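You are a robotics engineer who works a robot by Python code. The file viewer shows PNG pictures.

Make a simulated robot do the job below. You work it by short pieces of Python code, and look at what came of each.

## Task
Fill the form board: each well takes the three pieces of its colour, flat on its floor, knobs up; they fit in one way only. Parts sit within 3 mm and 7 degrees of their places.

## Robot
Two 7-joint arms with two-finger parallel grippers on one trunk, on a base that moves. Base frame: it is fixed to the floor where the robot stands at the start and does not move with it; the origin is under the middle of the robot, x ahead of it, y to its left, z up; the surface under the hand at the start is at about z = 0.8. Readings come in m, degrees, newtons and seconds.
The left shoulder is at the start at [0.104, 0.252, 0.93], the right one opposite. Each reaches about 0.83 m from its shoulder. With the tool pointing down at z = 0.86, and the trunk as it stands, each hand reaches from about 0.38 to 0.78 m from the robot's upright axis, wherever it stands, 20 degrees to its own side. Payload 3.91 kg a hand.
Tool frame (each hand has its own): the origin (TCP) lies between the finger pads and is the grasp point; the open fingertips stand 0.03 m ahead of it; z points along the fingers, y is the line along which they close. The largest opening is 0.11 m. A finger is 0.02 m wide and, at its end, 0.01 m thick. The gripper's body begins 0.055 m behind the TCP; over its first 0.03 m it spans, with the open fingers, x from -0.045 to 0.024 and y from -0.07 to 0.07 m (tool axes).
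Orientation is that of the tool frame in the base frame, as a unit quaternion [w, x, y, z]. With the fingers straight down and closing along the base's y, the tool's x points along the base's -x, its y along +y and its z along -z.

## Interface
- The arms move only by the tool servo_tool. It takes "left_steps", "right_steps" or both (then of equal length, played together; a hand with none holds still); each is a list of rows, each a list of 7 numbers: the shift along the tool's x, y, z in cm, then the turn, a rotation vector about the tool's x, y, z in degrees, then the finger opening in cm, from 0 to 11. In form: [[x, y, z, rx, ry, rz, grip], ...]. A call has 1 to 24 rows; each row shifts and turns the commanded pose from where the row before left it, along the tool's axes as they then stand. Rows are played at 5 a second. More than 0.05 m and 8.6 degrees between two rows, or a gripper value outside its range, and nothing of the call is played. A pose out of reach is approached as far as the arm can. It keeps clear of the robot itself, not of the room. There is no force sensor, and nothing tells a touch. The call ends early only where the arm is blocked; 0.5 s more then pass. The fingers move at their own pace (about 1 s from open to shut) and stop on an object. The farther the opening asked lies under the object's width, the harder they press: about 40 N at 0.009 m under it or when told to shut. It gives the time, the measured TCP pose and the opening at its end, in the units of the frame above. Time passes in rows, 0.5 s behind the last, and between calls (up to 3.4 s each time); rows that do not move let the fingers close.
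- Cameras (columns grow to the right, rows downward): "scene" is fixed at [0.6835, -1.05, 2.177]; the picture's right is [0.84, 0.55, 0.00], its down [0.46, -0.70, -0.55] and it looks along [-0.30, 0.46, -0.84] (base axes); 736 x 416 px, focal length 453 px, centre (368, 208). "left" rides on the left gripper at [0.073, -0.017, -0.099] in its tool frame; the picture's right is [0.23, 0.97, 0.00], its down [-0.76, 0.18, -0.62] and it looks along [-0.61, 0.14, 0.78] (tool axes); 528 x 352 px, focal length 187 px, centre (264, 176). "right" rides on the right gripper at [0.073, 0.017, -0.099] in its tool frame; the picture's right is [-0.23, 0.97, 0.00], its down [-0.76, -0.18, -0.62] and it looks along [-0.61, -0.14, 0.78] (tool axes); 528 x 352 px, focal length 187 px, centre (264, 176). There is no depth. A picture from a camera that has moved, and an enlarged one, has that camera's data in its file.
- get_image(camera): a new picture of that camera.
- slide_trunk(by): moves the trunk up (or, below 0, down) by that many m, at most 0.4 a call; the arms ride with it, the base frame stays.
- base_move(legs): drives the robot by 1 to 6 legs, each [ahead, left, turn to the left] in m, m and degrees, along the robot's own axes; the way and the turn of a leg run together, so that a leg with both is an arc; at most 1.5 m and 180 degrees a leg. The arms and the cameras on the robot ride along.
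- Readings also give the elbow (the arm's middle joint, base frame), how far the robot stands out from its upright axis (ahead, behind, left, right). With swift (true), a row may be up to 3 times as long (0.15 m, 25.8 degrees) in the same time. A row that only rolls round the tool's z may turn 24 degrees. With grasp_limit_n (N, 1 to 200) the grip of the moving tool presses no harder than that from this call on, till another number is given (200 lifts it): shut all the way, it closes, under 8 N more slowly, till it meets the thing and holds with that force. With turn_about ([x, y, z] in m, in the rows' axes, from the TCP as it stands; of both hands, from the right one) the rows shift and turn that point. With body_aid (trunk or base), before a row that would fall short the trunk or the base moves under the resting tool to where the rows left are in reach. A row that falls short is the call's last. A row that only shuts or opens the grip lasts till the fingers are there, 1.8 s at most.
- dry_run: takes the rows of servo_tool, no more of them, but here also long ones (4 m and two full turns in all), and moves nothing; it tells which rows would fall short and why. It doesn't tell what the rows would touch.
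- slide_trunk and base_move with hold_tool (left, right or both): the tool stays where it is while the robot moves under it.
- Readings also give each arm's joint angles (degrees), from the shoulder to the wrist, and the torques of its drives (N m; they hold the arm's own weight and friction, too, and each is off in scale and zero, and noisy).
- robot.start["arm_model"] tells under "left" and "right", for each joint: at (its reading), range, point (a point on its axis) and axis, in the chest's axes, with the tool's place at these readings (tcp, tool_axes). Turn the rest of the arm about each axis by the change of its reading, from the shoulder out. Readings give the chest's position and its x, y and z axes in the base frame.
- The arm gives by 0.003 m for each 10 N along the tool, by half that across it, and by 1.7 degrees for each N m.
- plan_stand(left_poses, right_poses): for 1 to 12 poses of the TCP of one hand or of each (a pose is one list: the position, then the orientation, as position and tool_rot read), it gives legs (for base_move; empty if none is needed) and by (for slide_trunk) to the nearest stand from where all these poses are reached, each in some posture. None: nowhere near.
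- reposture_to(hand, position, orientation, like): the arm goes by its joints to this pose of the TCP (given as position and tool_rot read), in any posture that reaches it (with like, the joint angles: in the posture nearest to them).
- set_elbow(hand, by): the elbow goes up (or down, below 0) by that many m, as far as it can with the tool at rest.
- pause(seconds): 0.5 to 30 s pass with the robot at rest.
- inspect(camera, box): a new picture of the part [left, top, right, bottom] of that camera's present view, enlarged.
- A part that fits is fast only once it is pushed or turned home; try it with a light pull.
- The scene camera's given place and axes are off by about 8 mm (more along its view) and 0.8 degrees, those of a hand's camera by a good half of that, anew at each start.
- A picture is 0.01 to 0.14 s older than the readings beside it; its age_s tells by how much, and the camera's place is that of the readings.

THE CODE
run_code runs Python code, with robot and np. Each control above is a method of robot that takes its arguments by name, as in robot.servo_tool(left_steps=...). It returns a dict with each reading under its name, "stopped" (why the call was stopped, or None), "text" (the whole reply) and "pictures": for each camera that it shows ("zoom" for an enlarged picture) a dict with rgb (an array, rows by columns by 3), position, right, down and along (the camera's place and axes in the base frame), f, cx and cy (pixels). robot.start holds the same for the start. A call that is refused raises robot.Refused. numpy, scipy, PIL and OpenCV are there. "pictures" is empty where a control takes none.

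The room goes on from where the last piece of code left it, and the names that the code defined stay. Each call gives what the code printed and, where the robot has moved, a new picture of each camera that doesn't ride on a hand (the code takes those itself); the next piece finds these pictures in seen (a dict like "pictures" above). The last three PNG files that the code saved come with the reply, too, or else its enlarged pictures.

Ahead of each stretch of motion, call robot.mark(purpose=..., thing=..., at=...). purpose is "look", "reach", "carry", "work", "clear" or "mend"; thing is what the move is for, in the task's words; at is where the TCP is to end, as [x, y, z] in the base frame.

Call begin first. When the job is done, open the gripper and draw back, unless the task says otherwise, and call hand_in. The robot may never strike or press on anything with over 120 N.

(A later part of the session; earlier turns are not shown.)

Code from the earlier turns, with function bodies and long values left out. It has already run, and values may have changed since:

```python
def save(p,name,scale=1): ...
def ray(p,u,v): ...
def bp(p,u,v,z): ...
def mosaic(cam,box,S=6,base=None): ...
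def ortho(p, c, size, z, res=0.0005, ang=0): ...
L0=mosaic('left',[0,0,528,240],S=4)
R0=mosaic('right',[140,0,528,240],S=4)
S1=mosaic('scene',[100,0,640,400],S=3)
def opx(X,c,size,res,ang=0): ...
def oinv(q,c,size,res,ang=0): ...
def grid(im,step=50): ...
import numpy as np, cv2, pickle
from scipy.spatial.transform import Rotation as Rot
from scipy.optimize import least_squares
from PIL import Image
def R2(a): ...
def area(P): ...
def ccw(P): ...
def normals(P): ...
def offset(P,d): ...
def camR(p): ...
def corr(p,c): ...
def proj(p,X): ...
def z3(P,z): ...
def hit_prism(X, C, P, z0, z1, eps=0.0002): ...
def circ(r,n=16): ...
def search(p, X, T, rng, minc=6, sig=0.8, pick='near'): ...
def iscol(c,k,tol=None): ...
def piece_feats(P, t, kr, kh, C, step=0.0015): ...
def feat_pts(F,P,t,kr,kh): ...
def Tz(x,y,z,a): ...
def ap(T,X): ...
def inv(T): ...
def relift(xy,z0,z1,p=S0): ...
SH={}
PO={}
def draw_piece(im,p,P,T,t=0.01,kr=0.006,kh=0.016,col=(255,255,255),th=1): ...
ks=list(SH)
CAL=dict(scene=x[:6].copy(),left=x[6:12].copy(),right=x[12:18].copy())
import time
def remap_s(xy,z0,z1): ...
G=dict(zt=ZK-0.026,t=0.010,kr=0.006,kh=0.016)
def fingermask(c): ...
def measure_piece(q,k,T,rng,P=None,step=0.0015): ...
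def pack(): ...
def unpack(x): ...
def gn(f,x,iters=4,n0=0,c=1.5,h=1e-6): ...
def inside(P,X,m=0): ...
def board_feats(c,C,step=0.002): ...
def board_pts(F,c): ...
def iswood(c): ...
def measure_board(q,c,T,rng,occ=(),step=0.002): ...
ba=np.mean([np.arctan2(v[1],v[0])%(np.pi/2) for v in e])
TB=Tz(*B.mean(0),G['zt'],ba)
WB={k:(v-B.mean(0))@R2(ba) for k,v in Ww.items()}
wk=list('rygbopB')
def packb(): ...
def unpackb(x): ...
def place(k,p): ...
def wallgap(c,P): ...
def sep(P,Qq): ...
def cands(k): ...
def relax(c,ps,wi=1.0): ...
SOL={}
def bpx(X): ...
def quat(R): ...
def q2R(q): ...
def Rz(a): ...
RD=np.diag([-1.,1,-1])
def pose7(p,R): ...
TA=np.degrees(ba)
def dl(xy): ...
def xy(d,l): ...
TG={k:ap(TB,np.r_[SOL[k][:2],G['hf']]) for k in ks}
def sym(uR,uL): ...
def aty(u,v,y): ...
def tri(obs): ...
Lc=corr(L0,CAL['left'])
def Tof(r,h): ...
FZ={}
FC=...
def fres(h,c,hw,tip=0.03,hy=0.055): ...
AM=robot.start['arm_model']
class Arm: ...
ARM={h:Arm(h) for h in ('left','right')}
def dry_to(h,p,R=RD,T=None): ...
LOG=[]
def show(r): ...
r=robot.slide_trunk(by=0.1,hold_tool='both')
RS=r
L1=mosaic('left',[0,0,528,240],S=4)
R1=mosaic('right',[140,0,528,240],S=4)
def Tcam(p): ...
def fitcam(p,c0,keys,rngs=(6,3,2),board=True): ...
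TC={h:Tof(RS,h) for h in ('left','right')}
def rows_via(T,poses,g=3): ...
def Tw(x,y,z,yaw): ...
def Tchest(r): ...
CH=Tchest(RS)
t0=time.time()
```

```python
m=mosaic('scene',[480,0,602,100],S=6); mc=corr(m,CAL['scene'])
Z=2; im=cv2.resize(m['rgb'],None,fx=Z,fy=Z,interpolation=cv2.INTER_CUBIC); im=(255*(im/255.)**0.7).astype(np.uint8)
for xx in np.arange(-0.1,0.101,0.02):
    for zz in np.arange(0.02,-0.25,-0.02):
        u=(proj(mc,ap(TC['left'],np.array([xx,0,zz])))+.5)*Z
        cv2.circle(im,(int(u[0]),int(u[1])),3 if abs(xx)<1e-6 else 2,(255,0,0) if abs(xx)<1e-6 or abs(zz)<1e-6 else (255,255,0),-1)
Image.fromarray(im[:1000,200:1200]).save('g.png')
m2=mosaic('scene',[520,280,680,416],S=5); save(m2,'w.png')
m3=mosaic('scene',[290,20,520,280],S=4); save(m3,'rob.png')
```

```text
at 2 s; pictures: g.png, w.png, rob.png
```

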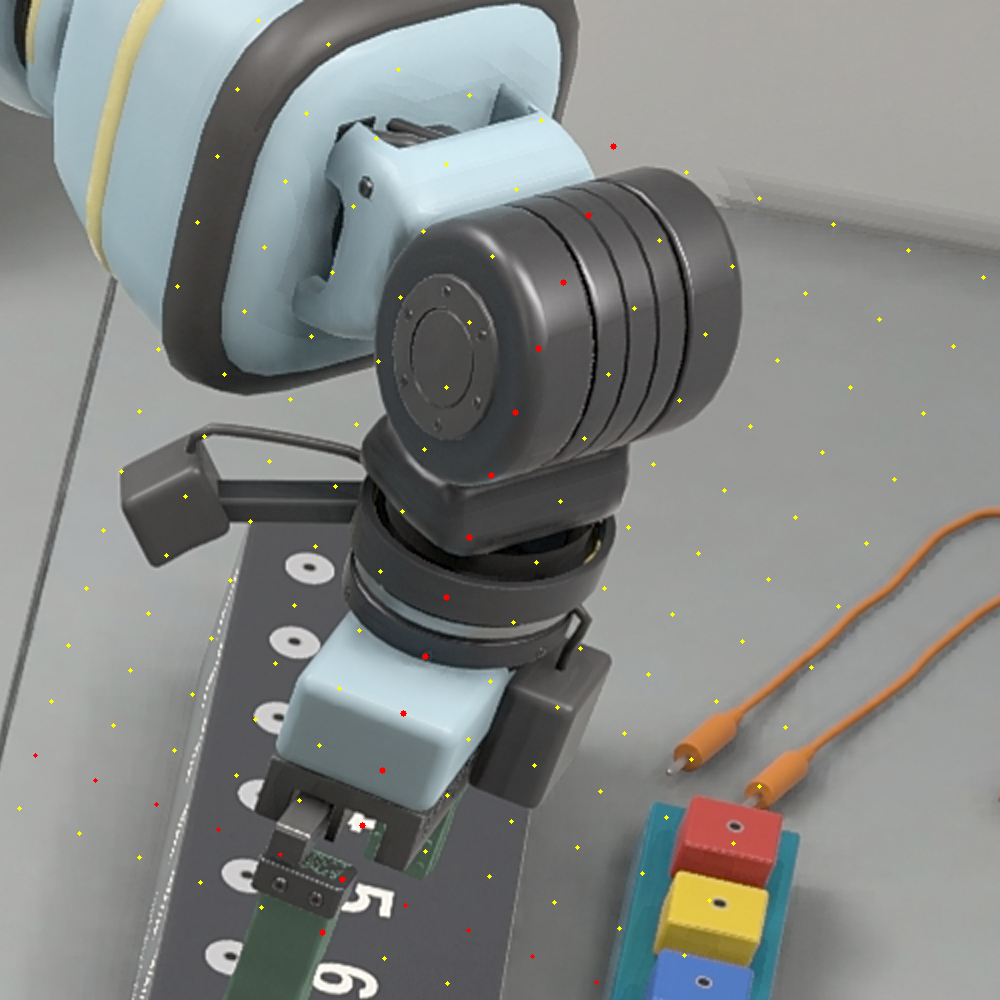

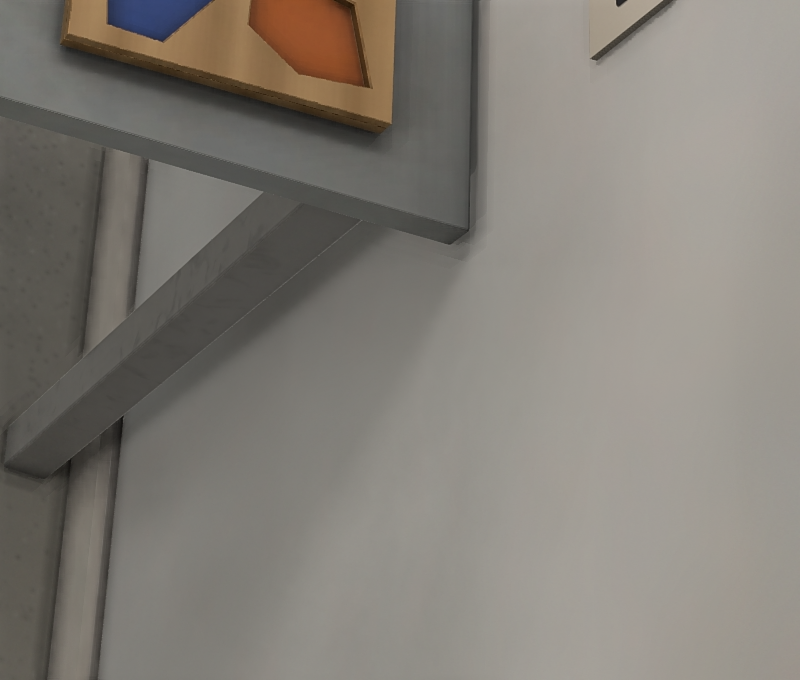

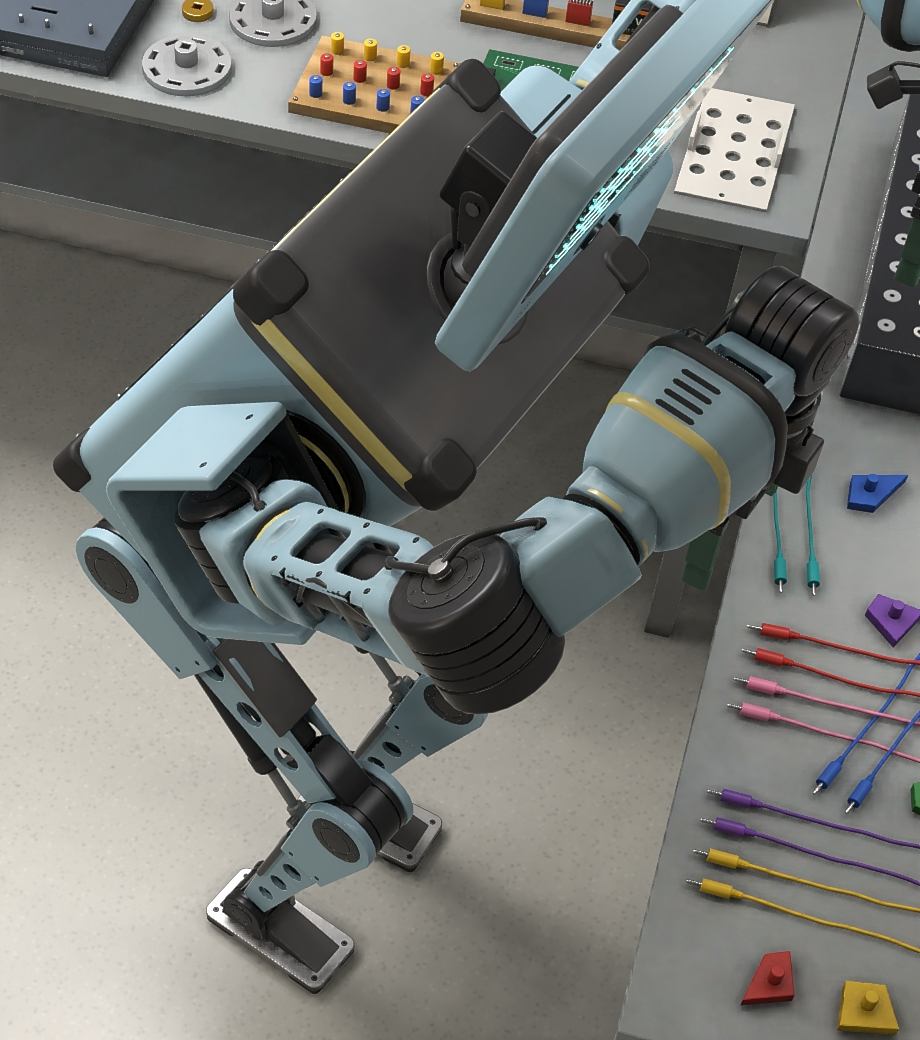

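```python
q=corr(m2,CAL['scene'])
print('skirt floor',dl(bp(q,55,600,0)),dl(bp(q,100,165,0)),'skirt top',[dl(bp(q,105,600,z)).round(3) for z in (0.06,0.08,0.1)],'table back',dl(bp(q,470,100,G['zt'])),dl(bp(q,468,230,G['zt'])),'rear leg',dl(bp(q,45,478,0)))
s1=corr(S1,CAL['scene']); print('front leg',dl(bp(s1,985,1033,0)),dl(bp(s1,1008,1038,0)),'left table leg',dl(bp(s1,1055,533,0)),dl(bp(s1,1075,537,0)))
q=corr(m3,CAL['scene']); mc=q
print('knee',aty(413,800,-0.12),aty(345,835,-0.16),'hip',aty(112,568,-0.2),aty(185,680,-0.2),aty(315,705,-0.12))
# left wall/back wall corner, table surface line in the hand picture
print('back edge L',[dl(bp(Lc,u,v,G['zt'])).round(3) for u,v in ((1200,877),(1700,856),(2100,842))])
# j7=0 reference and branch-wise reach
def seedq(h,br):
    s=1 if h=='left' else -1
    a=ARM[h]; best=None; rs=np.random.RandomState(0)
    Td=inv(CH)@Tw(0.55,s*0.2,0.87,(-20*s)+(0 if br<0 else 180))
    for i in range(40):
        q,e=a.ik(Td,a.lim[:,0]+rs.rand(7)*(a.lim[:,1]-a.lim[:,0]),n=80,mid=0.05)
        el=ap(CH,a.fk(q)[1][3])
        if e<1e-3 and np.sign(q[5])==br and abs(q[1])<1.2 and el[2]>1.0:
            sc_=np.max(np.abs((q-a.lim.mean(1))/(a.lim[:,1]-a.lim[:,0])))
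            if best is None or sc_<best[0]: best=(sc_,q,el)
    return best
SEED={}
for h in ('left','right'):
    for br in (-1,1):
        b=seedq(h,br); SEED[h,br]=b[1]; print(h,br,np.degrees(b[1]).round(0),b[2])
```

```text
skirt floor [ 0.9455 -0.5843] [ 0.9434 -0.1538] skirt top [array([ 0.971, -0.588]), array([ 0.966, -0.594]), array([ 0.96, -0.6 ])] table back [ 0.9547 -0.4186] [ 0.9546 -0.5098] rear leg [ 0.9248 -0.4789]
front leg [ 0.4433 -0.4789] [ 0.4805 -0.4756] left table leg [0.3447 0.5548] [0.3854 0.5572]
knee [ 0.1938 -0.12    0.522 ] [ 0.1335 -0.16    0.4467] hip [-0.1291 -0.2     0.7754] [-0.0464 -0.2     0.6481] [ 0.0646 -0.12    0.5977]
back edge L [array([0.953, 0.306]), array([0.954, 0.729]), array([0.959, 1.058])]
Traceback (most recent call last):
  File "code24", line 24, in <module>
    b=seedq(h,br); SEED[h,br]=b[1]; print(h,br,np.degrees(b[1]).round(0),b[2])
                              ~^^^
TypeError: 'NoneType' object is not subscriptable
at 2 s; pictures: none, as the robot has not moved
```

```python
for h in ARM:
    T,ps,As=ARM[h].fk(np.zeros(7)); print(h); print(np.c_[ps,As].round(3)); print(T.round(3))
```

```text
left
[[ 0.02   0.182  0.     0.    -1.     0.   ]
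 [ 0.02   0.252  0.     1.     0.    -0.   ]
 [ 0.02   0.252 -0.1    0.    -0.     1.   ]
 [ 0.05   0.252 -0.333 -0.    -1.    -0.   ]
 [ 0.02   0.252 -0.431  0.    -0.     1.   ]
 [ 0.02   0.252 -0.64  -0.    -1.    -0.   ]
 [ 0.02   0.252 -0.695  0.    -0.     1.   ]]
[[-1.     0.    -0.     0.02 ]
 [ 0.     1.     0.     0.252]
 [ 0.     0.    -1.    -0.83 ]
 [ 0.     0.     0.     1.   ]]
right
[[ 0.02  -0.182  0.     0.    -1.     0.   ]
 [ 0.02  -0.252  0.    -1.     0.     0.   ]
 [ 0.02  -0.252 -0.1   -0.     0.    -1.   ]
 [ 0.05  -0.252 -0.333 -0.    -1.     0.   ]
 [ 0.02  -0.252 -0.431 -0.     0.    -1.   ]
 [ 0.02  -0.252 -0.64  -0.    -1.     0.   ]
 [ 0.02  -0.252 -0.695 -0.     0.    -1.   ]]
[[-1.     0.    -0.     0.02 ]
 [ 0.     1.    -0.    -0.252]
 [ 0.    -0.    -1.    -0.83 ]
 [ 0.     0.     0.     1.   ]]
at 2 s; pictures: none, as the robot has not moved
```

```python
LIM=np.array(AM['left']['range'])
E0=np.array([0.03,0,-0.333]); F0=np.array([-0.03,0,-0.307])
Ry=lambda a:Rot.from_euler('y',a).as_matrix()
q4s=np.radians(np.linspace(10.8,144,500)); d4=np.array([np.linalg.norm(E0+Ry(-a)@F0) for a in q4s])
def boxd(X,lo,hi): return np.linalg.norm(np.maximum(np.maximum(np.array(lo)-X,X-np.array(hi)),0),axis=-1)
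def bodyd(X): return np.minimum(boxd(X,(-0.13,-0.18,-0.28),(0.11,0.18,0.14)),boxd(X,(-0.06,-0.22,0.17),(0.05,0.22,0.42)))
def iks(h,Tc,br,n=72):
    s=1 if h=='left' else -1; S=np.array([0.02,0.252*s,0]); W=Tc[:3,3]-0.19*Tc[:3,2]; w=W-S; d=np.linalg.norm(w)
    if d>d4[0] or d<d4[-1]: return None
    q4=np.interp(-d,-d4,q4s); w0=E0+Ry(-q4)@F0; ax=np.cross(w0,w); Ra=Rot.from_rotvec(ax/np.linalg.norm(ax)*np.arctan2(np.linalg.norm(ax),w0@w))
    Rs=Rot.from_rotvec(np.outer(np.arange(n)*2*np.pi/n,w/d))*Ra
    e=Rs.as_euler('YXZ',degrees=True); q=np.zeros((n,7)); q[:,0]=(-e[:,0]+128)%360-128; q[:,1]=s*e[:,1]; q[:,2]=s*e[:,2]; q[:,3]=np.degrees(q4)
    e=((Rs*Rot.from_euler('y',-q4)).inv()*Rot.from_matrix(Tc[:3,:3]@RD.T)).as_euler('ZYZ',degrees=True)
    if br>0: e=np.c_[e[:,0]+180,-e[:,1],e[:,2]+180]
    e=(e+180)%360-180; q[:,4]=s*e[:,0]; q[:,5]=-e[:,1]; q[:,6]=s*e[:,2]
    El=S+Rs.apply(E0); cl=np.minimum.reduce([bodyd(S+(El-S)*0.7)-0.045,bodyd(El)-0.065]+[bodyd(El+(W-El)*t)-0.065 for t in (.35,.7)]+[np.full(n,bodyd(W)-0.06),np.full(n,bodyd(W+0.09*Tc[:3,2])-0.095)])
    return q,El,cl
def margin(h,T,br,CHs):
    o=iks(h,inv(CHs)@T,br)
    if o is None: return -99,None
    q,El,cl=o; m=np.minimum(q-LIM[:,0],LIM[:,1]-q); m[:,3]=np.minimum(m[:,3],q[:,3]-25); ez=ap(CHs,El)[:,2]
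    mm=np.minimum.reduce([m[:,:6].min(1),cl*400,(ez-0.94)*400]); i=np.argmax(mm); return mm[i],q[i]
xs=np.arange(0.15,0.76,0.02); ys=np.arange(-0.4,0.91,0.02); MAP={}
for h,br in (('left',-1),('left',1),('right',1)):
    s=1 if h=='left' else -1
    MAP[h,br]=np.array([[min(margin(h,Tw(x,y*s,z,0),br,CH)[0] for z in (0.84,0.90)) for y in ys] for x in xs])
    print(h,br); print('     ',' '.join(f'{y:5.2f}' for y in ys[::4]))
    for i in range(len(xs)-1,-1,-2): print(f'{xs[i]:5.2f}',' '.join(f'{v:5.0f}' if v>0 else '    .' for v in MAP[h,br][i,::4]))
```

```text
left -1
      -0.40 -0.32 -0.24 -0.16 -0.08  0.00  0.08  0.16  0.24  0.32  0.40  0.48  0.56  0.64  0.72  0.80  0.88
 0.75     .     .     .     .     .     .     .     .     .     .     .     .     .     .     .     .     .
 0.71     .     .     .     .     .     .     .     2     8     5     .     .     .     .     .     .     .
 0.67     .     .     .     .     .     .    20    29    29    28    23     6     .     .     .     .     .
 0.63     .     .     .     .     .    22    30    29    28    27    27    27     7     .     .     .     .
 0.59     .     .     .     .    13    25    30    28    28    27    27    26    29     .     .     .     .
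 0.55     .     .     .     0    18    28    29    29    27    25    24    23    25    22     .     .     .
 0.51     .     .     .     6    21    30    30    29    28    26    24    22    23    30     1     .     .
 0.47     .     .     .     9    22    30    29    27    25    22    20    19    21    29    22     .     .
 0.43     .     .     .    10    23    30    27    21    19    20    20    15    20    30    29     .     .
 0.39     .     .     .    10    23    29    19    13    10    12    17    11    20    30    29     7     .
 0.35     .     .     .    10    21    21    12     5     2     4    10    12    20    30    30    20     .
 0.31     .     .     .     6     6     6     6     .     .     .     3    13    21    31    29    28     .
 0.27     .     .     .     .     .     .     .     .     .     .     .     8    22    29    30    27     .
 0.23     .     .     .     .     .     .     .     .     .     .     .     3    17    29    29    27     .
 0.19     .     .     .     .     .     .     .     .     .     .     .     .    14    29    29    27     .
 0.15     .     .     .     .     .     .     .     .     .     .     .     .    12    29    28    27     3
left 1
      -0.40 -0.32 -0.24 -0.16 -0.08  0.00  0.08  0.16  0.24  0.32  0.40  0.48  0.56  0.64  0.72  0.80  0.88
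 0.75     .     .     .     .     .     .     .     .     .     .     .     .     .     .     .     .     .
 0.71     .     .     .     .     .     .     .     2     8     5     .     .     .     .     .     .     .
 0.67     .     .     .     .     .     .    20    29    29    28    23     6     .     .     .     .     .
 0.63     .     .     .     .     .    22    30    29    28    27    27    27     7     .     .     .     .
 0.59     .     .     .     .    13    25    30    28    28    27    27    26    29     .     .     .     .
 0.55     .     .     .     0    18    28    29    29    27    25    24    23    25    22     .     .     .
 0.51     .     .     .     6    21    30    30    29    28    26    24    22    23    30     1     .     .
 0.47     .     .     .     9    22    30    29    27    25    22    20    19    21    29    22     .     .
 0.43     .     .     .    10    23    30    27    21    19    20    20    15    20    30    29     .     .
 0.39     .     .     .    10    23    29    19    13    10    12    17    11    20    30    29     7     .
 0.35     .     .     .    10    21    21    12     5     2     4    10    12    20    30    30    20     .
 0.31     .     .     .     6     6     6     6     .     .     .     3    13    21    31    29    28     .
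 0.27     .     .     .     .     .     .     .     .     .     .     .     8    22    29    30    27     .
 0.23     .     .     .     .     .     .     .     .     .     .     .     3    17    29    29    27     .
 0.19     .     .     .     .     .     .     .     .     .     .     .     .    14    29    29    27     .
 0.15     .     .     .     .     .     .     .     .     .     .     .     .    12    29    28    27     3
right 1
      -0.40 -0.32 -0.24 -0.16 -0.08  0.00  0.08  0.16  0.24  0.32  0.40  0.48  0.56  0.64  0.72  0.80  0.88
 0.75     .     .     .     .     .     .     .     .     .     .     .     .     .     .     .     .     .
 0.71     .     .     .     .     .     .     .     1     8     5     .     .     .     .     .     .     .
 0.67     .     .     .     .     .     .    19    29    29    28    23     6     .     .     .     .     .
 0.63     .     .     .     .     .    21    30    29    28    27    27    27     8     .     .     .     .
 0.59     .     .     .     .    13    25    30    29    28    27    27    26    29     .     .     .     .
 0.55     .     .     .     .    18    28    29    28    27    25    24    23    25    23     .     .     .
 0.51     .     .     .     5    20    30    30    29    28    26    24    23    22    30     3     .     .
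 0.47     .     .     .     8    22    30    29    28    26    23    20    19    21    29    23     .     .
 0.43     .     .     .    10    22    30    27    21    19    20    20    15    20    31    29     .     .
 0.39     .     .     .    10    22    30    20    13    10    12    16    11    19    30    30     9     .
 0.35     .     .     .     9    21    21    12     5     2     4    10    12    20    30    29    22     .
 0.31     .     .     .     6     6     6     6     .     .     .     3    13    21    31    29    28     .
 0.27     .     .     .     .     .     .     .     .     .     .     .     8    21    30    30    27     .
 0.23     .     .     .     .     .     .     .     .     .     .     .     3    17    29    29    27     .
 0.19     .     .     .     .     .     .     .     .     .     .     .     .    14    30    28    27     .
 0.15     .     .     .     .     .     .     .     .     .     .     .     .    12    28    28    27     5
at 2 s; pictures: none, as the robot has not moved
```

```python
from scipy.interpolate import RegularGridInterpolator as RGI
xs2=np.arange(0.10,0.76,0.01); ys2=np.arange(-0.3,0.91,0.02)
MP=np.array([[min(margin('left',Tw(x,y,z,0),-1,CH)[0] for z in (0.84,0.90)) for y in ys2] for x in xs2]).clip(-15,None)
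rg=RGI((xs2,ys2),MP,bounds_error=False,fill_value=-15)
PK=np.array([dl(PO[k]) for k in ks]); PT=np.array([dl(TG[k]) for k in ks])
def stand_clear(d0,l0,de):
    R=R2(np.radians(de)); c=np.array([d0,l0])
    b=np.array([[0.06,0.19],[0.06,-0.19],[-0.05,0.25],[-0.05,-0.25],[-0.22,0.25],[-0.22,-0.25]])@R.T+c
    cl=min(0.411-b[:,0].max(),0.52-b[:,1].max())
    for lg in ((0.44,-0.44),(0.48,-0.44),(0.44,-0.48),(0.365,0.55)):
        cl=min(cl,float(boxd((np.array(lg)-c)@R,(-0.15,-0.19),(0.2,0.19))))
    return cl
def stand_m(st):
    R=R2(np.radians(st[2])); c=np.array(st[:2]); o=[]
    for s in (1,-1):
        o+=[rg(((PK-c)@R)*[1,s]),rg(((PT-c)@R)*[1,s])]
    return np.array(o)
STS=[(d0,l0,de) for d0 in np.arange(0.12,0.33,0.02) for l0 in np.arange(-0.5,0.26,0.025) for de in range(-45,46,5) if stand_clear(d0,l0,de)>=0.04]
MS=np.array([stand_m(s) for s in STS]); print(len(STS))
for thr in (10,15):
    ok=MS>=thr; both=(ok[:,0]&ok[:,1])|(ok[:,2]&ok[:,3])
    print(thr,'no-trip possible:',[k for i,k in enumerate(ks) if both[:,i].any()])
    for i in np.argsort(-both.sum(1))[:6]: print(np.round(STS[i],3),'L',[k for j,k in enumerate(ks) if ok[i,0,j]&ok[i,1,j]],'R',[k for j,k in enumerate(ks) if ok[i,2,j]&ok[i,3,j]])
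for j,k in enumerate(ks):
    mL=np.minimum(MS[:,0,j],MS[:,1,j]); mR=np.minimum(MS[:,2,j],MS[:,3,j]); print(k,'L',mL.max().round(),np.round(STS[mL.argmax()],2),'R',mR.max().round(),np.round(STS[mR.argmax()],2),'pick',MS[:,0,j].max().round(),MS[:,2,j].max().round())
```

```text
3051
10 no-trip possible: ['r1', 'r2', 'r3', 'y1', 'y2', 'y3', 'g1', 'g2', 'g3', 'b1', 'b2', 'b3', 'o1', 'o2', 'p1', 'p2', 'p3']
[  0.14   -0.075 -40.   ] L ['r1', 'r2', 'r3', 'y1', 'y2', 'g1', 'g2', 'b2', 'b3', 'p2', 'p3'] R []
[ 0.14  0.   25.  ] L [] R ['r1', 'r2', 'r3', 'y1', 'g1', 'g2', 'b1', 'b2', 'b3', 'o1', 'p1']
[  0.12  -0.4  -25.  ] L ['r1', 'r2', 'r3', 'y1', 'g1', 'g2', 'b1', 'b2', 'b3', 'o1', 'p1'] R []
[  0.12  -0.4  -20.  ] L ['r1', 'r2', 'r3', 'y1', 'g1', 'g2', 'b1', 'b2', 'b3', 'o1', 'p1'] R []
[ 0.14   0.075 10.   ] L [] R ['r1', 'r2', 'r3', 'y1', 'g1', 'g2', 'b1', 'b2', 'b3', 'o1', 'p1']
[  0.12   -0.375 -25.   ] L ['r1', 'r2', 'r3', 'y1', 'g1', 'g2', 'b1', 'b2', 'b3', 'o1', 'p1'] R []
15 no-trip possible: ['r1', 'r2', 'r3', 'y1', 'y2', 'y3', 'g1', 'g2', 'g3', 'b1', 'b2', 'b3', 'o1', 'o2', 'p1', 'p2', 'p3']
[ 0.14  0.05 15.  ] L [] R ['r1', 'r2', 'r3', 'y1', 'g1', 'g2', 'b1', 'b2', 'b3', 'o1', 'p1']
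[ 0.16  0.05 10.  ] L [] R ['r1', 'r2', 'r3', 'y1', 'g1', 'g2', 'b1', 'b2', 'b3', 'o1', 'p1']
[0.16 0.1  5.  ] L [] R ['r1', 'r2', 'r3', 'y1', 'g1', 'g2', 'b1', 'b2', 'b3', 'o1', 'p1']
[0.18  0.075 5.   ] L [] R ['r1', 'r2', 'r3', 'y1', 'g1', 'g2', 'b1', 'b2', 'b3', 'o1', 'p1']
[ 0.12   0.025 20.   ] L [] R ['r1', 'r2', 'r3', 'y1', 'g1', 'g2', 'b1', 'b2', 'b3', 'o1', 'p1']
[ 0.12   0.075 15.   ] L [] R ['r1', 'r2', 'r3', 'y1', 'g1', 'g2', 'b1', 'b2', 'b3', 'o1', 'p1']
r1 L 30.0 [ 0.12 -0.45  5.  ] R 29.0 [ 0.12  0.25 15.  ] pick 30.0 30.0
r2 L 28.0 [ 0.14 -0.48  5.  ] R 28.0 [ 0.12  0.2  -5.  ] pick 30.0 30.0
r3 L 29.0 [ 0.18 -0.35 -5.  ] R 28.0 [ 0.14  0.25 15.  ] pick 31.0 30.0
y1 L 30.0 [ 0.14 -0.42  0.  ] R 30.0 [ 0.12  0.05 30.  ] pick 30.0 30.0
y2 L 30.0 [  0.22  -0.1  -25.  ] R 29.0 [ 0.22  0.23 30.  ] pick 30.0 30.0
y3 L 28.0 [  0.2    0.05 -40.  ] R 9.0 [ 0.2   0.25 35.  ] pick 30.0 28.0
g1 L 30.0 [  0.24  -0.07 -20.  ] R 29.0 [ 0.2  -0.25 15.  ] pick 30.0 30.0
g2 L 28.0 [  0.12  -0.4  -45.  ] R 29.0 [  0.24   0.13 -15.  ] pick 31.0 30.0
g3 L 23.0 [  0.22   0.08 -30.  ] R -15.0 [ 0.22  0.25 15.  ] pick 30.0 -15.0
b1 L 30.0 [ 0.14 -0.45 -5.  ] R 29.0 [ 0.12 -0.07 35.  ] pick 30.0 30.0
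b2 L 30.0 [  0.12  -0.3  -20.  ] R 30.0 [ 0.14  0.1  15.  ] pick 30.0 30.0
b3 L 28.0 [ 0.18 -0.42  0.  ] R 29.0 [0.14 0.18 5.  ] pick 31.0 31.0
o1 L 28.0 [  0.12  -0.5  -20.  ] R 29.0 [  0.26   0.05 -15.  ] pick 30.0 30.0
o2 L 28.0 [  0.22  -0.2  -30.  ] R 27.0 [ 0.22  0.15 30.  ] pick 30.0 30.0
o3 L -15.0 [ 0.18 -0.17  5.  ] R -15.0 [  0.12  -0.5  -45.  ] pick 30.0 -15.0
p1 L 27.0 [  0.12  -0.5  -15.  ] R 29.0 [0.18 0.   0.  ] pick 30.0 30.0
p2 L 30.0 [  0.2   -0.17 -20.  ] R 29.0 [ 0.22  0.2  15.  ] pick 30.0 30.0
p3 L 28.0 [  0.22  -0.07 -30.  ] R 28.0 [ 0.2   0.25 30.  ] pick 30.0 30.0
at 2 s; pictures: none, as the robot has not moved
```

```python
R11=[ks.index(k) for k in ['r1','r2','r3','y1','g1','g2','b1','b2','b3','o1','p1']]
mA=np.minimum(MS[:,2][:,R11],MS[:,3][:,R11]).min(1)
for i in np.argsort(-mA)[:6]: print('A',np.round(STS[i],3),mA[i].round(1),'L pick',{k:int(MS[i,0,j]) for j,k in enumerate(ks) if MS[i,0,j]>5})
F7=['y2','y3','g3','o2','o3','p2','p3']; I7=[ks.index(k) for k in F7]
pk=MS[:,0][:,I7]; pt=MS[:,1][:,I7]; nt=np.minimum(pk,pt); io=F7.index('o3'); oth=[i for i in range(7) if i!=io]
cB=np.where(pk[:,io]>5)[0]; cC=np.where(pt[:,io]>5)[0]; print(len(cB),len(cC))
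sc2=np.minimum(np.maximum(nt[cB][:,None][...,oth],nt[cC][None][...,oth]).min(-1),np.minimum(pk[cB,io][:,None],pt[cC,io][None]))
for idx in np.argsort(-sc2.ravel())[:4]:
    i,j=np.unravel_index(idx,sc2.shape); print('2 stands',sc2[i,j].round(1),np.round(STS[cB[i]],3),nt[cB[i]].round(),np.round(STS[cC[j]],3),nt[cC[j]].round())
# with one extra stand only for o3's pick
cB=np.where(nt[:,F7.index('g3')]>10)[0]
sc2=np.minimum(np.maximum(nt[cB][:,None][...,oth],nt[cC][None][...,oth]).min(-1),pt[cC,io][None])
for idx in np.argsort(-sc2.ravel())[:6]:
    i,j=np.unravel_index(idx,sc2.shape); print('3 stands',sc2[i,j].round(1),np.round(STS[cB[i]],3),nt[cB[i]].round(),np.round(STS[cC[j]],3),nt[cC[j]].round(),pt[cC[j],io].round())
for i in np.argsort(-pk[:,io])[:0]: pass
print([tuple(np.round(STS[i],2).tolist())+(int(pk[i,io]),) for i in np.where(pk[:,io]>22)[0] if STS[i][1]<0.18])
```

```text
A [ 0.12   0.025 20.   ] 16.9 L pick {'r2': 14, 'b1': 29, 'p1': 6}
A [ 0.16  0.05 10.  ] 16.7 L pick {'r2': 28, 'r3': 25, 'g2': 13, 'b1': 22, 'p1': 16, 'p3': 17}
A [0.16 0.1  5.  ] 16.5 L pick {'r2': 28, 'r3': 27, 'g2': 12, 'b1': 22, 'p1': 14, 'p3': 27}
A [ 0.12   0.075 15.   ] 16.3 L pick {'r2': 15, 'b1': 28}
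A [ 0.14  0.05 15.  ] 15.4 L pick {'r2': 20, 'r3': 10, 'b1': 29, 'p1': 9}
A [0.18  0.075 5.   ] 15.2 L pick {'r2': 29, 'r3': 29, 'g2': 18, 'b1': 16, 'p1': 18, 'p3': 27}
81 411
2 stands -15.0 [ 0.28   0.125 -5.   ] [-15. -15. -15. -15. -15. -15. -15.] [  0.24   -0.175 -20.   ] [ 27. -15. -15.  -7. -15.  26.  25.]
2 stands -15.0 [  0.26   0.15 -10.  ] [-15. -15. -15. -15. -15. -15. -15.] [  0.24   -0.175 -20.   ] [ 27. -15. -15.  -7. -15.  26.  25.]
2 stands -15.0 [  0.24   0.15 -20.  ] [-15. -15. -15. -15. -15. -15. -15.] [  0.24   -0.175 -20.   ] [ 27. -15. -15.  -7. -15.  26.  25.]
2 stands -15.0 [  0.2    0.15 -25.  ] [-15. -15. -15. -15. -15. -15. -15.] [  0.24   -0.175 -20.   ] [ 27. -15. -15.  -7. -15.  26.  25.]
3 stands 16.1 [  0.2   0.1 -40. ] [  8.  16.  21. -15. -15. -15. -15.] [  0.2   -0.15 -35.  ] [ 22. -15. -15.  16. -15.  28.  17.] 25.0
3 stands 15.5 [  0.2   0.1 -40. ] [  8.  16.  21. -15. -15. -15. -15.] [  0.22   -0.175 -30.   ] [ 23. -15. -15.  22. -15.  28.  15.] 28.0
3 stands 14.4 [  0.2     0.075 -35.   ] [  6.  15.  14. -15. -15. -15. -15.] [  0.22   -0.175 -30.   ] [ 23. -15. -15.  22. -15.  28.  15.] 28.0
3 stands 14.4 [  0.2     0.075 -35.   ] [  6.  15.  14. -15. -15. -15. -15.] [  0.2   -0.15 -35.  ] [ 22. -15. -15.  16. -15.  28.  17.] 25.0
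3 stands 12.8 [  0.22   0.05 -30.  ] [ 11.  17.  13. -15. -15. -15. -15.] [  0.22   -0.175 -30.   ] [ 23. -15. -15.  22. -15.  28.  15.] 28.0
3 stands 12.8 [  0.22   0.05 -30.  ] [ 11.  17.  13. -15. -15. -15. -15.] [  0.2   -0.15 -35.  ] [ 22. -15. -15.  16. -15.  28.  17.] 25.0
[(0.22, 0.18, -15.0, 24), (0.24, 0.15, -20.0, 26), (0.24, 0.15, -15.0, 24), (0.24, 0.18, -15.0, 28), (0.24, 0.18, -10.0, 27), (0.24, 0.18, -5.0, 23), (0.26, 0.13, -15.0, 22), (0.26, 0.15, -15.0, 27), (0.26, 0.15, -10.0, 27), (0.26, 0.15, -5.0, 23), (0.26, 0.18, -15.0, 28), (0.26, 0.18, -10.0, 29), (0.26, 0.18, -5.0, 29), (0.26, 0.18, 0.0, 24), (0.28, 0.13, -5.0, 23), (0.28, 0.15, -5.0, 29), (0.28, 0.15, 0.0, 25), (0.28, 0.18, -5.0, 30), (0.28, 0.18, 0.0, 29), (0.28, 0.18, 5.0, 25), (0.3, 0.13, 0.0, 25), (0.3, 0.15, 0.0, 30), (0.3, 0.18, 0.0, 29)]
at 2 s; pictures: none, as the robot has not moved
```

```python
lib3=r'''
def se3(v):
    T=np.eye(4); T[:3,:3]=Rot.from_rotvec(v[:3]).as_matrix(); T[:3,3]=v[3:6]; return T
def lg(T): return np.r_[Rot.from_matrix(T[:3,:3]).as_rotvec(),T[:3,3]]
def fmt(T): v=lg(T); return 'mm %s deg %s'%(np.round(v[3:]*1000,2),np.round(np.degrees(v[:3]),2))
def setcam(p,T):
    q=dict(p); q.update(position=T[:3,3],right=T[:3,0],down=T[:3,1],along=T[:3,2]); return q
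def mnom(h):
    s=1 if h=='left' else -1
    p=dict(right=np.array([0.228*s,0.9736,0]),down=np.array([-0.761,0.1783*s,-0.6236]),along=np.array([-0.6072,0.1422*s,0.7817]),position=np.array([0.0733,-0.0167*s,-0.0988])); return Tcam(p)
MN={h:mnom(h) for h in ('left','right')}
def tool_read(r,h,p):
    A=Tof(r,h); B=Tcam(p)@inv(MN[h]); return A@se3(0.5*lg(inv(A)@B))
def box2(x0,x1,y0,y1): return ccw([(x0,y0),(x1,y0),(x1,y1),(x0,y1)])
def grip_occ(T,w):
    o=[]
    for s in (1,-1):
        o.append((box2(-0.0115,0.0115,s*(w/2-0.0015),s*(w/2+0.012)),T,0.003,0.0308))
        o.append((box2(-0.013,0.013,s*(w/2-0.0015),s*(w/2+0.02)),T,-0.06,0.008))
    o.append((box2(-0.05,0.027,-0.08,0.08),T,-0.09,-0.049))
    return o
def piece_occ(k,T,m=0.0008):
    return [(offset(SH[k],m),T,0,G['t']+m),(circ(G['kr']+m+0.0003),T,G['t'],G['t']+G['kh']+m)]
def visible(Xw,C,occ):
    ok=np.ones(len(Xw),bool)
    for P_,To,z0,z1 in occ: Ti=inv(To); ok&=~hit_prism(ap(Ti,Xw),ap(Ti,C),P_,z0,z1,eps=0)
    return ok
def meas_piece(q,k,T,rng,occ,seated=False,step=0.001):
    P_=SH[k]; C=ap(inv(T),q['position']); F=piece_feats(P_,G['t'],G['kr'],G['kh'],C,step)
    if seated: F=F[F[:,0]!=1]
    X,D=feat_pts(F,P_,G['t'],G['kr'],G['kh']); Xw=ap(T,X)
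    uv,n,ok,c0,c1,g=search(q,Xw,D@T[:3,:3].T,rng,minc=1.5)
    a,b=iscol(c0,k[0]),iscol(c1,k[0])
    ok&=(a|b)&~fingermask(c0)&~fingermask(c1)&visible(Xw,q['position'],occ)
    w=np.where(a&b,0.5,1.0)*np.clip(g/5,0.3,1)
    return F[ok],X[ok],uv[ok],n[ok],w[ok]
def Tp(k):
    if ST[k]=='table': return Tz(*PO[k][:2],G['zt'],PO[k][2])
    return TB@Tz(*SP[k][:2],G['hf'],SP[k][2])
def projT(p,Tc,X):
    Y=(X-Tc[:3,3])@Tc[:3,:3]; return Y[:,:2]/Y[:,2:]*p['f']+[p['cx'],p['cy']]
def inview(p,Tc,X,m=0):
    Y=(np.atleast_2d(X)-Tc[:3,3])@Tc[:3,:3]; u=Y[:,:2]/Y[:,2:]*p['f']+[p['cx'],p['cy']]; H,W=p['rgb'].shape[:2]
    return (Y[:,2]>0.03)&(u[:,0]>-m)&(u[:,0]<W+m)&(u[:,1]>-m)&(u[:,1]<H+m)
def static_meas(p,Tc,rng,occ,use_board=True,use_table=True,rmax=0.45):
    q=setcam(p,Tc); out=[]; C=Tc[:3,3]
    so={k:piece_occ(k,Tp(k)) for k in ks if ST[k]=='seated'}
    if use_board and np.linalg.norm(TB[:3,3]-C)<rmax+0.25:
        for c in wk:
            if c!='B' and not inview(p,Tc,ap(TB,z3(WB[c],G['hb']))).any(): continue
            F,uv,n,w=measure_board(q,c,TB,rng,step=0.0015)
            if len(F)<5: continue
            X=ap(TB,board_pts(F,c)[0]); o=list(occ)
            for k in so: o+=piece_occ(k,Tp(k),0.002) if k[0]==c else so[k]
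            ok=visible(X,C,o)
            if ok.sum()>5: out.append((c,F[ok],X[ok],uv[ok],n[ok],w[ok]))
    if use_table:
        for k in ks:
            if ST[k]=='table' and np.linalg.norm(Tp(k)[:3,3]-C)<rmax and inview(p,Tc,Tp(k)[:3,3],30)[0]:
                F,X,uv,n,w=meas_piece(q,k,Tp(k),rng,occ)
                if len(F)>15: out.append((k,F,ap(Tp(k),X),uv,n,w))
    return out
def locate(p,h,Tt,w,held=None,rngs=(12,8,4,2.5,2),sp=0.003,sr=0.3,**kw):
    T0_=Tt.copy(); x=np.zeros(6); sg=np.r_[[np.radians(sr)]*3,[sp]*3]; Mh=MM[h]
    for rng in rngs:
        T=T0_@se3(x); occ=grip_occ(T,w)+(piece_occ(held[0],T@held[1],0.0015) if held else [])
        M=static_meas(p,T@Mh,rng,occ,**kw)
        if not M: return Tt,dict(n=0,res=9,M=[],sd=sg)
        X,U,N,W=[np.concatenate([m[i] for m in M]) for i in (2,3,4,5)]; s=max(0.35,rng/5)
        x,r,H=gn(lambda x:np.r_[x/sg*3,np.sum((projT(p,T0_@se3(x)@Mh,X)-U)*N,1)*W/s],x,2,6)
    return T0_@se3(x),dict(n=len(X),res=np.median(np.abs(r[6:]*s/W)),inl=np.mean(np.abs(r[6:]*s/W)<0.7),M=M,sd=np.sqrt(np.diag(np.linalg.inv(H))))
def fit_piece(p,Tc,k,T,occ,sg,rngs=(10,6,3,2,2),seated=False):
    # T: the piece's pose guess; sg: priors in the piece's frame
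    x=np.zeros(6); q=setcam(p,Tc); sg=np.array(sg)
    for rng in rngs:
        F,X,U,N,W=meas_piece(q,k,T@se3(x),rng,occ,seated); s=max(0.35,rng/5)
        if len(F)<12: return T,dict(n=len(F),res=9,inl=0,sd=sg,M=(F,X,U,N,W))
        x,r,H=gn(lambda x:np.r_[x/sg*2,np.sum((projT(p,Tc,ap(T@se3(x),X))-U)*N,1)*W/s],x,2,6)
    return T@se3(x),dict(n=len(X),res=np.median(np.abs(r[6:]*s/W)),inl=np.mean(np.abs(r[6:]*s/W)<0.7),M=(F,X,U,N,W),sd=np.sqrt(np.diag(np.linalg.inv(H))))
def overlay(p,Tc,name,centre,half=(330,220),Z=2,extra=(),pts=()):
    u=projT(p,Tc,np.atleast_2d(centre))[0].astype(int); H,W=p['rgb'].shape[:2]
    x0=int(np.clip(u[0]-half[0],0,max(0,W-2*half[0]))); y0=int(np.clip(u[1]-half[1],0,max(0,H-2*half[1])))
    im=cv2.resize(p['rgb'][y0:y0+2*half[1],x0:x0+2*half[0]],None,fx=Z,fy=Z,interpolation=cv2.INTER_CUBIC)
    q=dict(setcam(p,Tc),f=p['f']*Z,cx=(p['cx']-x0+.5)*Z-.5,cy=(p['cy']-y0+.5)*Z-.5)
    def dots(X,col):
        X=X[(X-Tc[:3,3])@Tc[:3,2]>0.03]
        for a in proj(q,X):
            if np.abs(a).max()<1e4: cv2.circle(im,(int(a[0]*16),int(a[1]*16)),18,col,-1,cv2.LINE_AA,4)
    def dense(P_,st=0.003): return np.vstack([np.linspace(P_[i],P_[(i+1)%len(P_)],max(2,int(np.linalg.norm(P_[i]-P_[(i+1)%len(P_)])/st)),endpoint=False) for i in range(len(P_))])
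    for c in wk: dots(ap(TB,z3(dense(WB[c]),G['hb']-(G['cz'] if c!='B' else 0))),(0,255,255))
    for k,T,col in [(k,Tp(k),(255,255,255)) for k in ks if ST[k]!='held']+list(extra):
        dots(ap(T,z3(dense(SH[k]),G['t'])),col); dots(ap(T,z3(circ(G['kr'],12),G['t']+G['kh'])),col)
    if name: Image.fromarray(im).save(name)
    return im
def solve_he(obs,groups):
    # obs: (hand, tool reading, camera pose by vision, group)
    gs=sorted(set(groups)); hs=('left','right')
    def un(x):
        M={h:MN[h]@se3(x[6*i:6*i+6]) for i,h in enumerate(hs)}
        return M,{g:se3(np.r_[x[12:14],x[15+3*i],x[16+3*i:18+3*i],x[14]]) for i,g in enumerate(gs)}
    def f(x):
        M,W=un(x); r=[x[:12]/np.tile(np.r_[[np.radians(0.35)]*3,0.004,0.004,0.007],2),x[12:14]/np.radians(0.15)]
        for (h,Tr,Cv),g in zip(obs,groups): r.append(lg(inv(Tr)@W[g]@Cv@inv(M[h]))/np.r_[[np.radians(0.07)]*3,[0.0005]*3])
        for h in hs:
            for s_ in (-1,1):
                X=np.array([[0.00967,s_*0.055,0.03],[-0.00967,s_*0.055,0.03]]); r.append((projT(FZ[h,s_],M[h],X)-((np.array(FC[h,s_])+.5)/1.5-.5)).ravel()/1.0)
        return np.concatenate(r)
    s=least_squares(f,np.zeros(15+3*len(gs)),x_scale=0.001,loss='soft_l1',f_scale=2); return un(s.x)+(s,)
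'''
open('lib3.py','w').write(lib3); exec(lib3)
ST={k:'table' for k in ks}; SP={}
HE=[];HG=[]
for h,p,rr in (('left',L0,robot.start),('right',R0,robot.start),('left',L1,RS),('right',R1,RS)):
    c,e=fitcam(p,CAL[h],ks); HE.append((h,tool_read(rr,h,p),Tcam(corr(p,c)))); HG.append(0)
MM,WW,s=solve_he(HE,HG)
for h in MM: print(h,fmt(inv(MN[h])@MM[h]),MM[h][:3,3])
print('W',fmt(WW[0]),ap(WW[0],np.array([0.7,0.1,G['zt']]))-[0.7,0.1,0],s.fun.round(1))
for h,p in (('left',L1),('right',R1)):
    t0=time.time(); Tg=inv(WW[0])@tool_read(RS,h,p); T,info=locate(p,h,Tg,0.11,rmax=1.0); print(fmt(inv(Tg)@T),info['n'],info['res'],info['inl'],info['sd'],time.time()-t0)
    overlay(p,T@MM[h],f'ov_{h}.png',np.array([0.7,0,0.8]),half=(500,330),Z=1.5)
```

```text
left mm [-0.69 -4.56 -6.97] deg [-0.01  0.11  0.18] [ 0.0808 -0.0192 -0.1014]
right mm [ 3.37 -0.2   8.93] deg [0.37 0.08 0.27] [ 0.0673  0.0187 -0.0917]
W mm [-1.53 -1.43 -0.28] deg [-0.09 -0.02  0.14] [-0.0021  0.0015  0.797 ] [-0.   0.3  0.5 -0.2 -1.1 -1.   1.1  0.2  0.8  0.8 -0.   1.3 -0.6 -0.1  0.1 -0.3 -0.6 -0.4  0.   0.8 -0.6  0.4  0.5 -0.5 -0.8 -0.6 -0.3  0.3  0.4  1.   1.5
 -0.4  0.1 -0.3  0.3 -0.  -0.5  0.2  0.2 -0.4 -0.4  0.3  0.4  0.3 -0.7 -0.1 -0.6 -0.5  1.   1.3  0.1  0.8 -0.  -2.4]
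mm [ 0.44  0.73 -0.23] deg [-0.02  0.04  0.03] 2888 0.1303184627531824 0.9335180055401662 [0.     0.0002 0.     0.0001 0.     0.    ] 0.6979837417602539
mm [ 0.09 -0.24  0.15] deg [ 0.01 -0.04  0.02] 1743 0.13136398454612522 0.9265633964429145 [0.0001 0.0002 0.0001 0.0001 0.0001 0.    ] 0.5654573440551758
at 2 s; pictures: ov_left.png, ov_right.png
```

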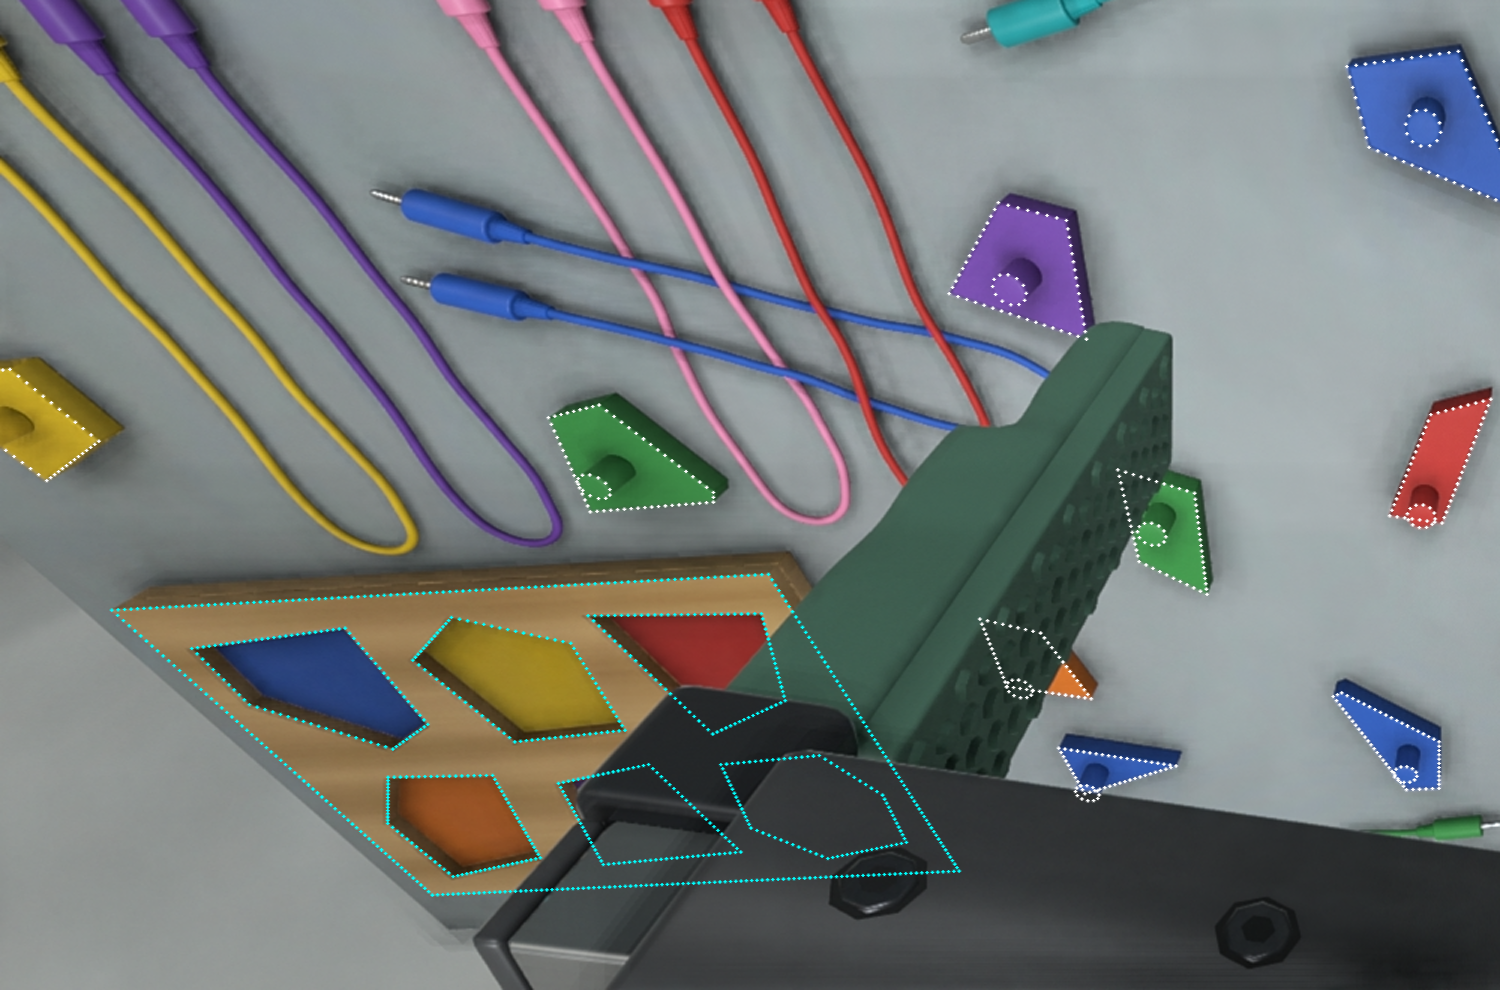

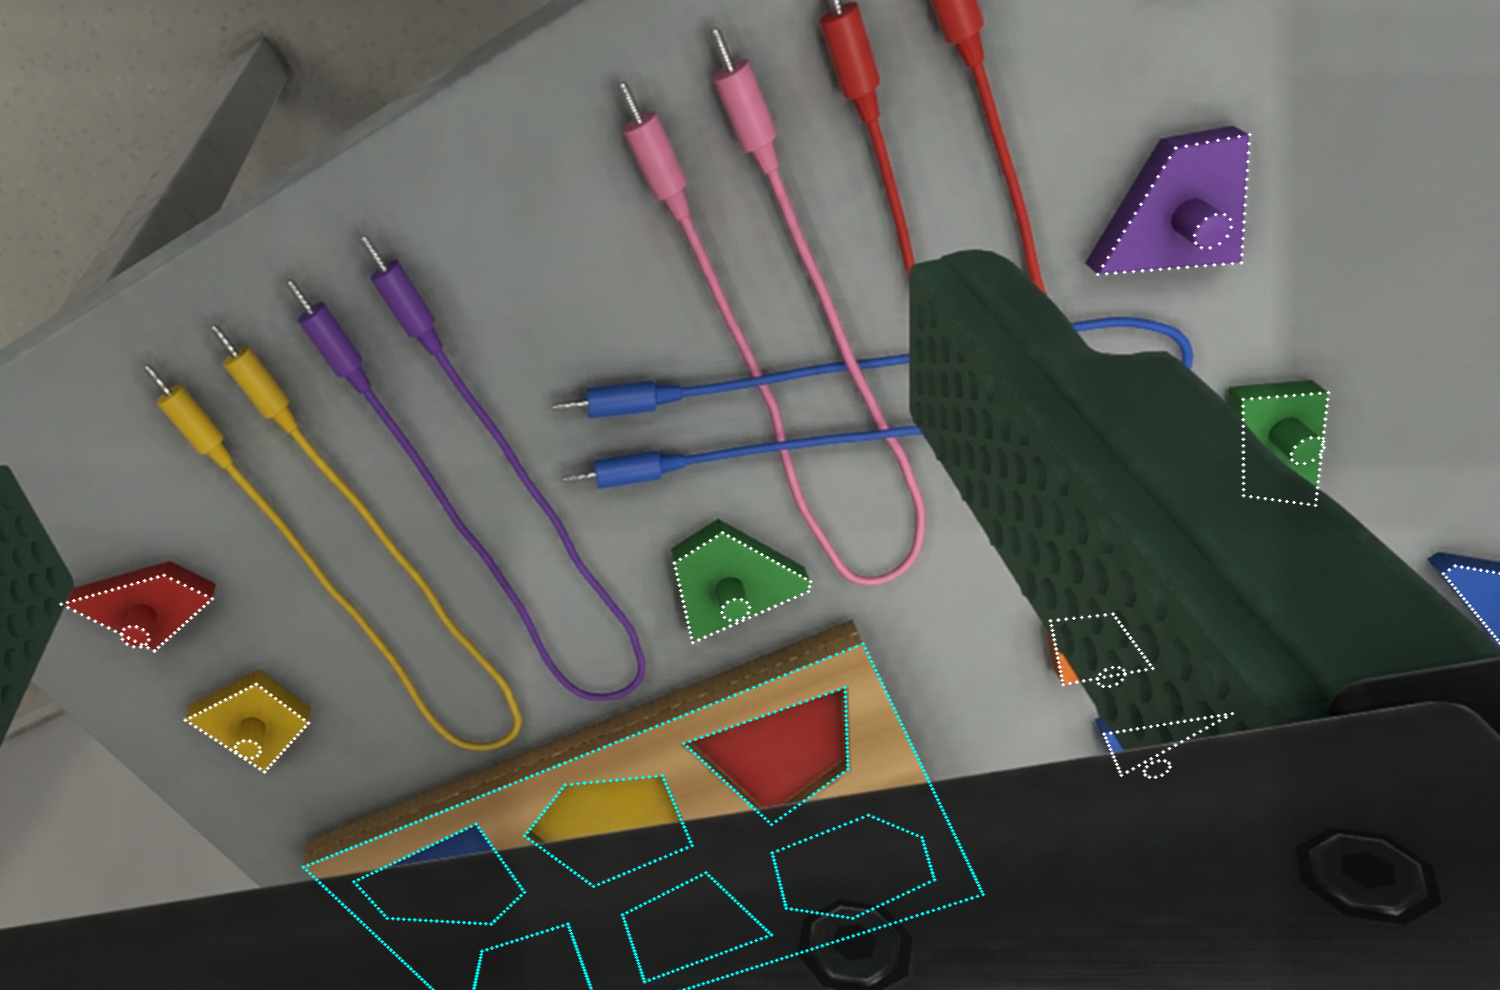

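```python
def Tstand(st): return Tz(*xy(st[0],st[1]),0,np.radians(TA+st[2]))
def wrap(a): return (a+180)%360-180
ROT={k:wrap(np.degrees(SOL[k][2]+ba)) for k in ks}
def j7at(h,br,st,pos,yaw=0,z=0.86):
    m_,q=margin(h,Tw(pos[0],pos[1],z,yaw),br,Tstand(st)@CH); return m_,q
def fclear(k,yaw,others,w=0.020):
    c=[]
    for o in others:
        v=(TG[o][:2]-TG[k][:2])@R2(np.radians(yaw)); c.append(float(boxd(np.abs(v),(0,0),(0.0105,w/2+0.011)))-0.006)
    return min(c) if c else 0.05
def wallclear(pos,yaw):
    pts=np.array([[0.1,0.035],[0.1,-0.035],[0.025,0.07],[0.025,-0.07],[-0.025,0.07],[-0.025,-0.07],[-0.047,0.025],[-0.047,-0.025]])
    return 0.96-dl(pos[:2]+(pts*[-1,1])@R2(np.radians(yaw)).T)[:,0].max()
def vis_score(k,yaw,h):
    T=Tw(*PO[k][:2],G['zt']+G['t']+0.032,yaw); Pk=Tz(*PO[k][:2],G['zt'],0); C=(T@MM[h])[:3,3]
    F=piece_feats(SH[k],G['t'],G['kr'],G['kh'],ap(inv(Pk),C)); F=F[F[:,0]==0]; X,_=feat_pts(F,SH[k],G['t'],G['kr'],G['kh'])
    return visible(ap(Pk,X),C,grip_occ(T,0.012)).mean()
def options(h,br,st,k,st2=None):
    st2=st2 or st; s=1 if h=='left' else -1
    _,qa=j7at(h,br,st,PO[k]); _,qb=j7at(h,br,st2,TG[k]); out=[]
    # j7 grows with yaw on the left arm and falls on the right; unwrap about the stand's heading
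    ja=wrap(qa[6]+s*(TA+st[2])+(0 if br<0 else 180)); jb=wrap(qb[6]+s*(TA+st2[2])+(0 if br<0 else 180))
    mid=0 if br<0 else -180
    for y in range(-360,361,5):
        j=ja+s*(y-TA-st[2]-mid)
        if abs(j)>150: continue
        for rot in ([ROT[k]]+([ROT[k]-360*np.sign(ROT[k])] if abs(ROT[k])>150 else [])):
            j2=jb+s*(y+rot-TA-st2[2]-mid)
            if abs(j2)>150: continue
            out.append(dict(k=k,y=y,rot=rot,j=j,j2=j2,wc=min(wallclear(PO[k],y),wallclear(TG[k],y+rot)),vs=vis_score(k,y,h)))
    return out
STA=(0.17,0.075,8)
K11=[ks[i] for i in R11]
OP={k:options('right',1,STA,k) for k in K11}
for k in K11: o=OP[k]; print(k,round(ROT[k]),len(o),o[0]['y'],round(o[0]['j']),o[-1]['y'],round(o[-1]['j']),np.round([min(a['vs'] for a in o),max(a['vs'] for a in o)],2),j7at('right',1,STA,PO[k],o[0]['y'])[1].round(),round(j7at('right',1,STA,PO[k])[0]),round(j7at('right',1,STA,TG[k])[0]))
```

```text
r1 -93 10 -175 -102 -130 -147 [0.35 0.57] [ 124.   -2.   86.  124.   88.   93. -102.] 20 29
r2 -170 48 -225 145 70 -150 [0.13 0.68] [ 137.   14. -103.   92.  -78.   80.  145.] 33 29
r3 -31 58 -235 136 50 -149 [0.18 0.56] [127.  -2. -91.  54. -87.  91. 136.] 21 27
y1 -179 39 -360 103 -170 -87 [0.37 0.54] [150.  -2. 108. 111.  70.  66. 103.] 20 28
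g1 -106 45 -175 71 45 -149 [0.31 0.57] [ 140.   71. -104.  123.  -85.   88.   71.] 21 31
g2 -5 51 -230 146 20 -104 [0.24 0.64] [ 138.   33. -103.  106.  -81.   81.  146.] 32 30
b1 111 19 -200 149 -110 59 [0.08 0.62] [133.   9. -94. 114. -83.  85. 149.] 30 27
b2 -175 49 -205 92 35 -148 [0.21 0.65] [ 136.    5. -112.   51.  -68.   82.   92.] 26 26
b3 22 50 -265 148 -20 -97 [0.   0.55] [ 137.   30. -110.   71.  -75.   81.  148.] 33 25
o1 75 23 -250 146 -140 36 [0.32 0.49] [ 138.   40. -106.   93.  -80.   82.  146.] 32 29
p1 30 38 -215 146 -30 -39 [0.33 0.54] [ 155.   33. -119.  130.  -76.   67.  146.] 14 30
at 2 s; pictures: none, as the robot has not moved
```

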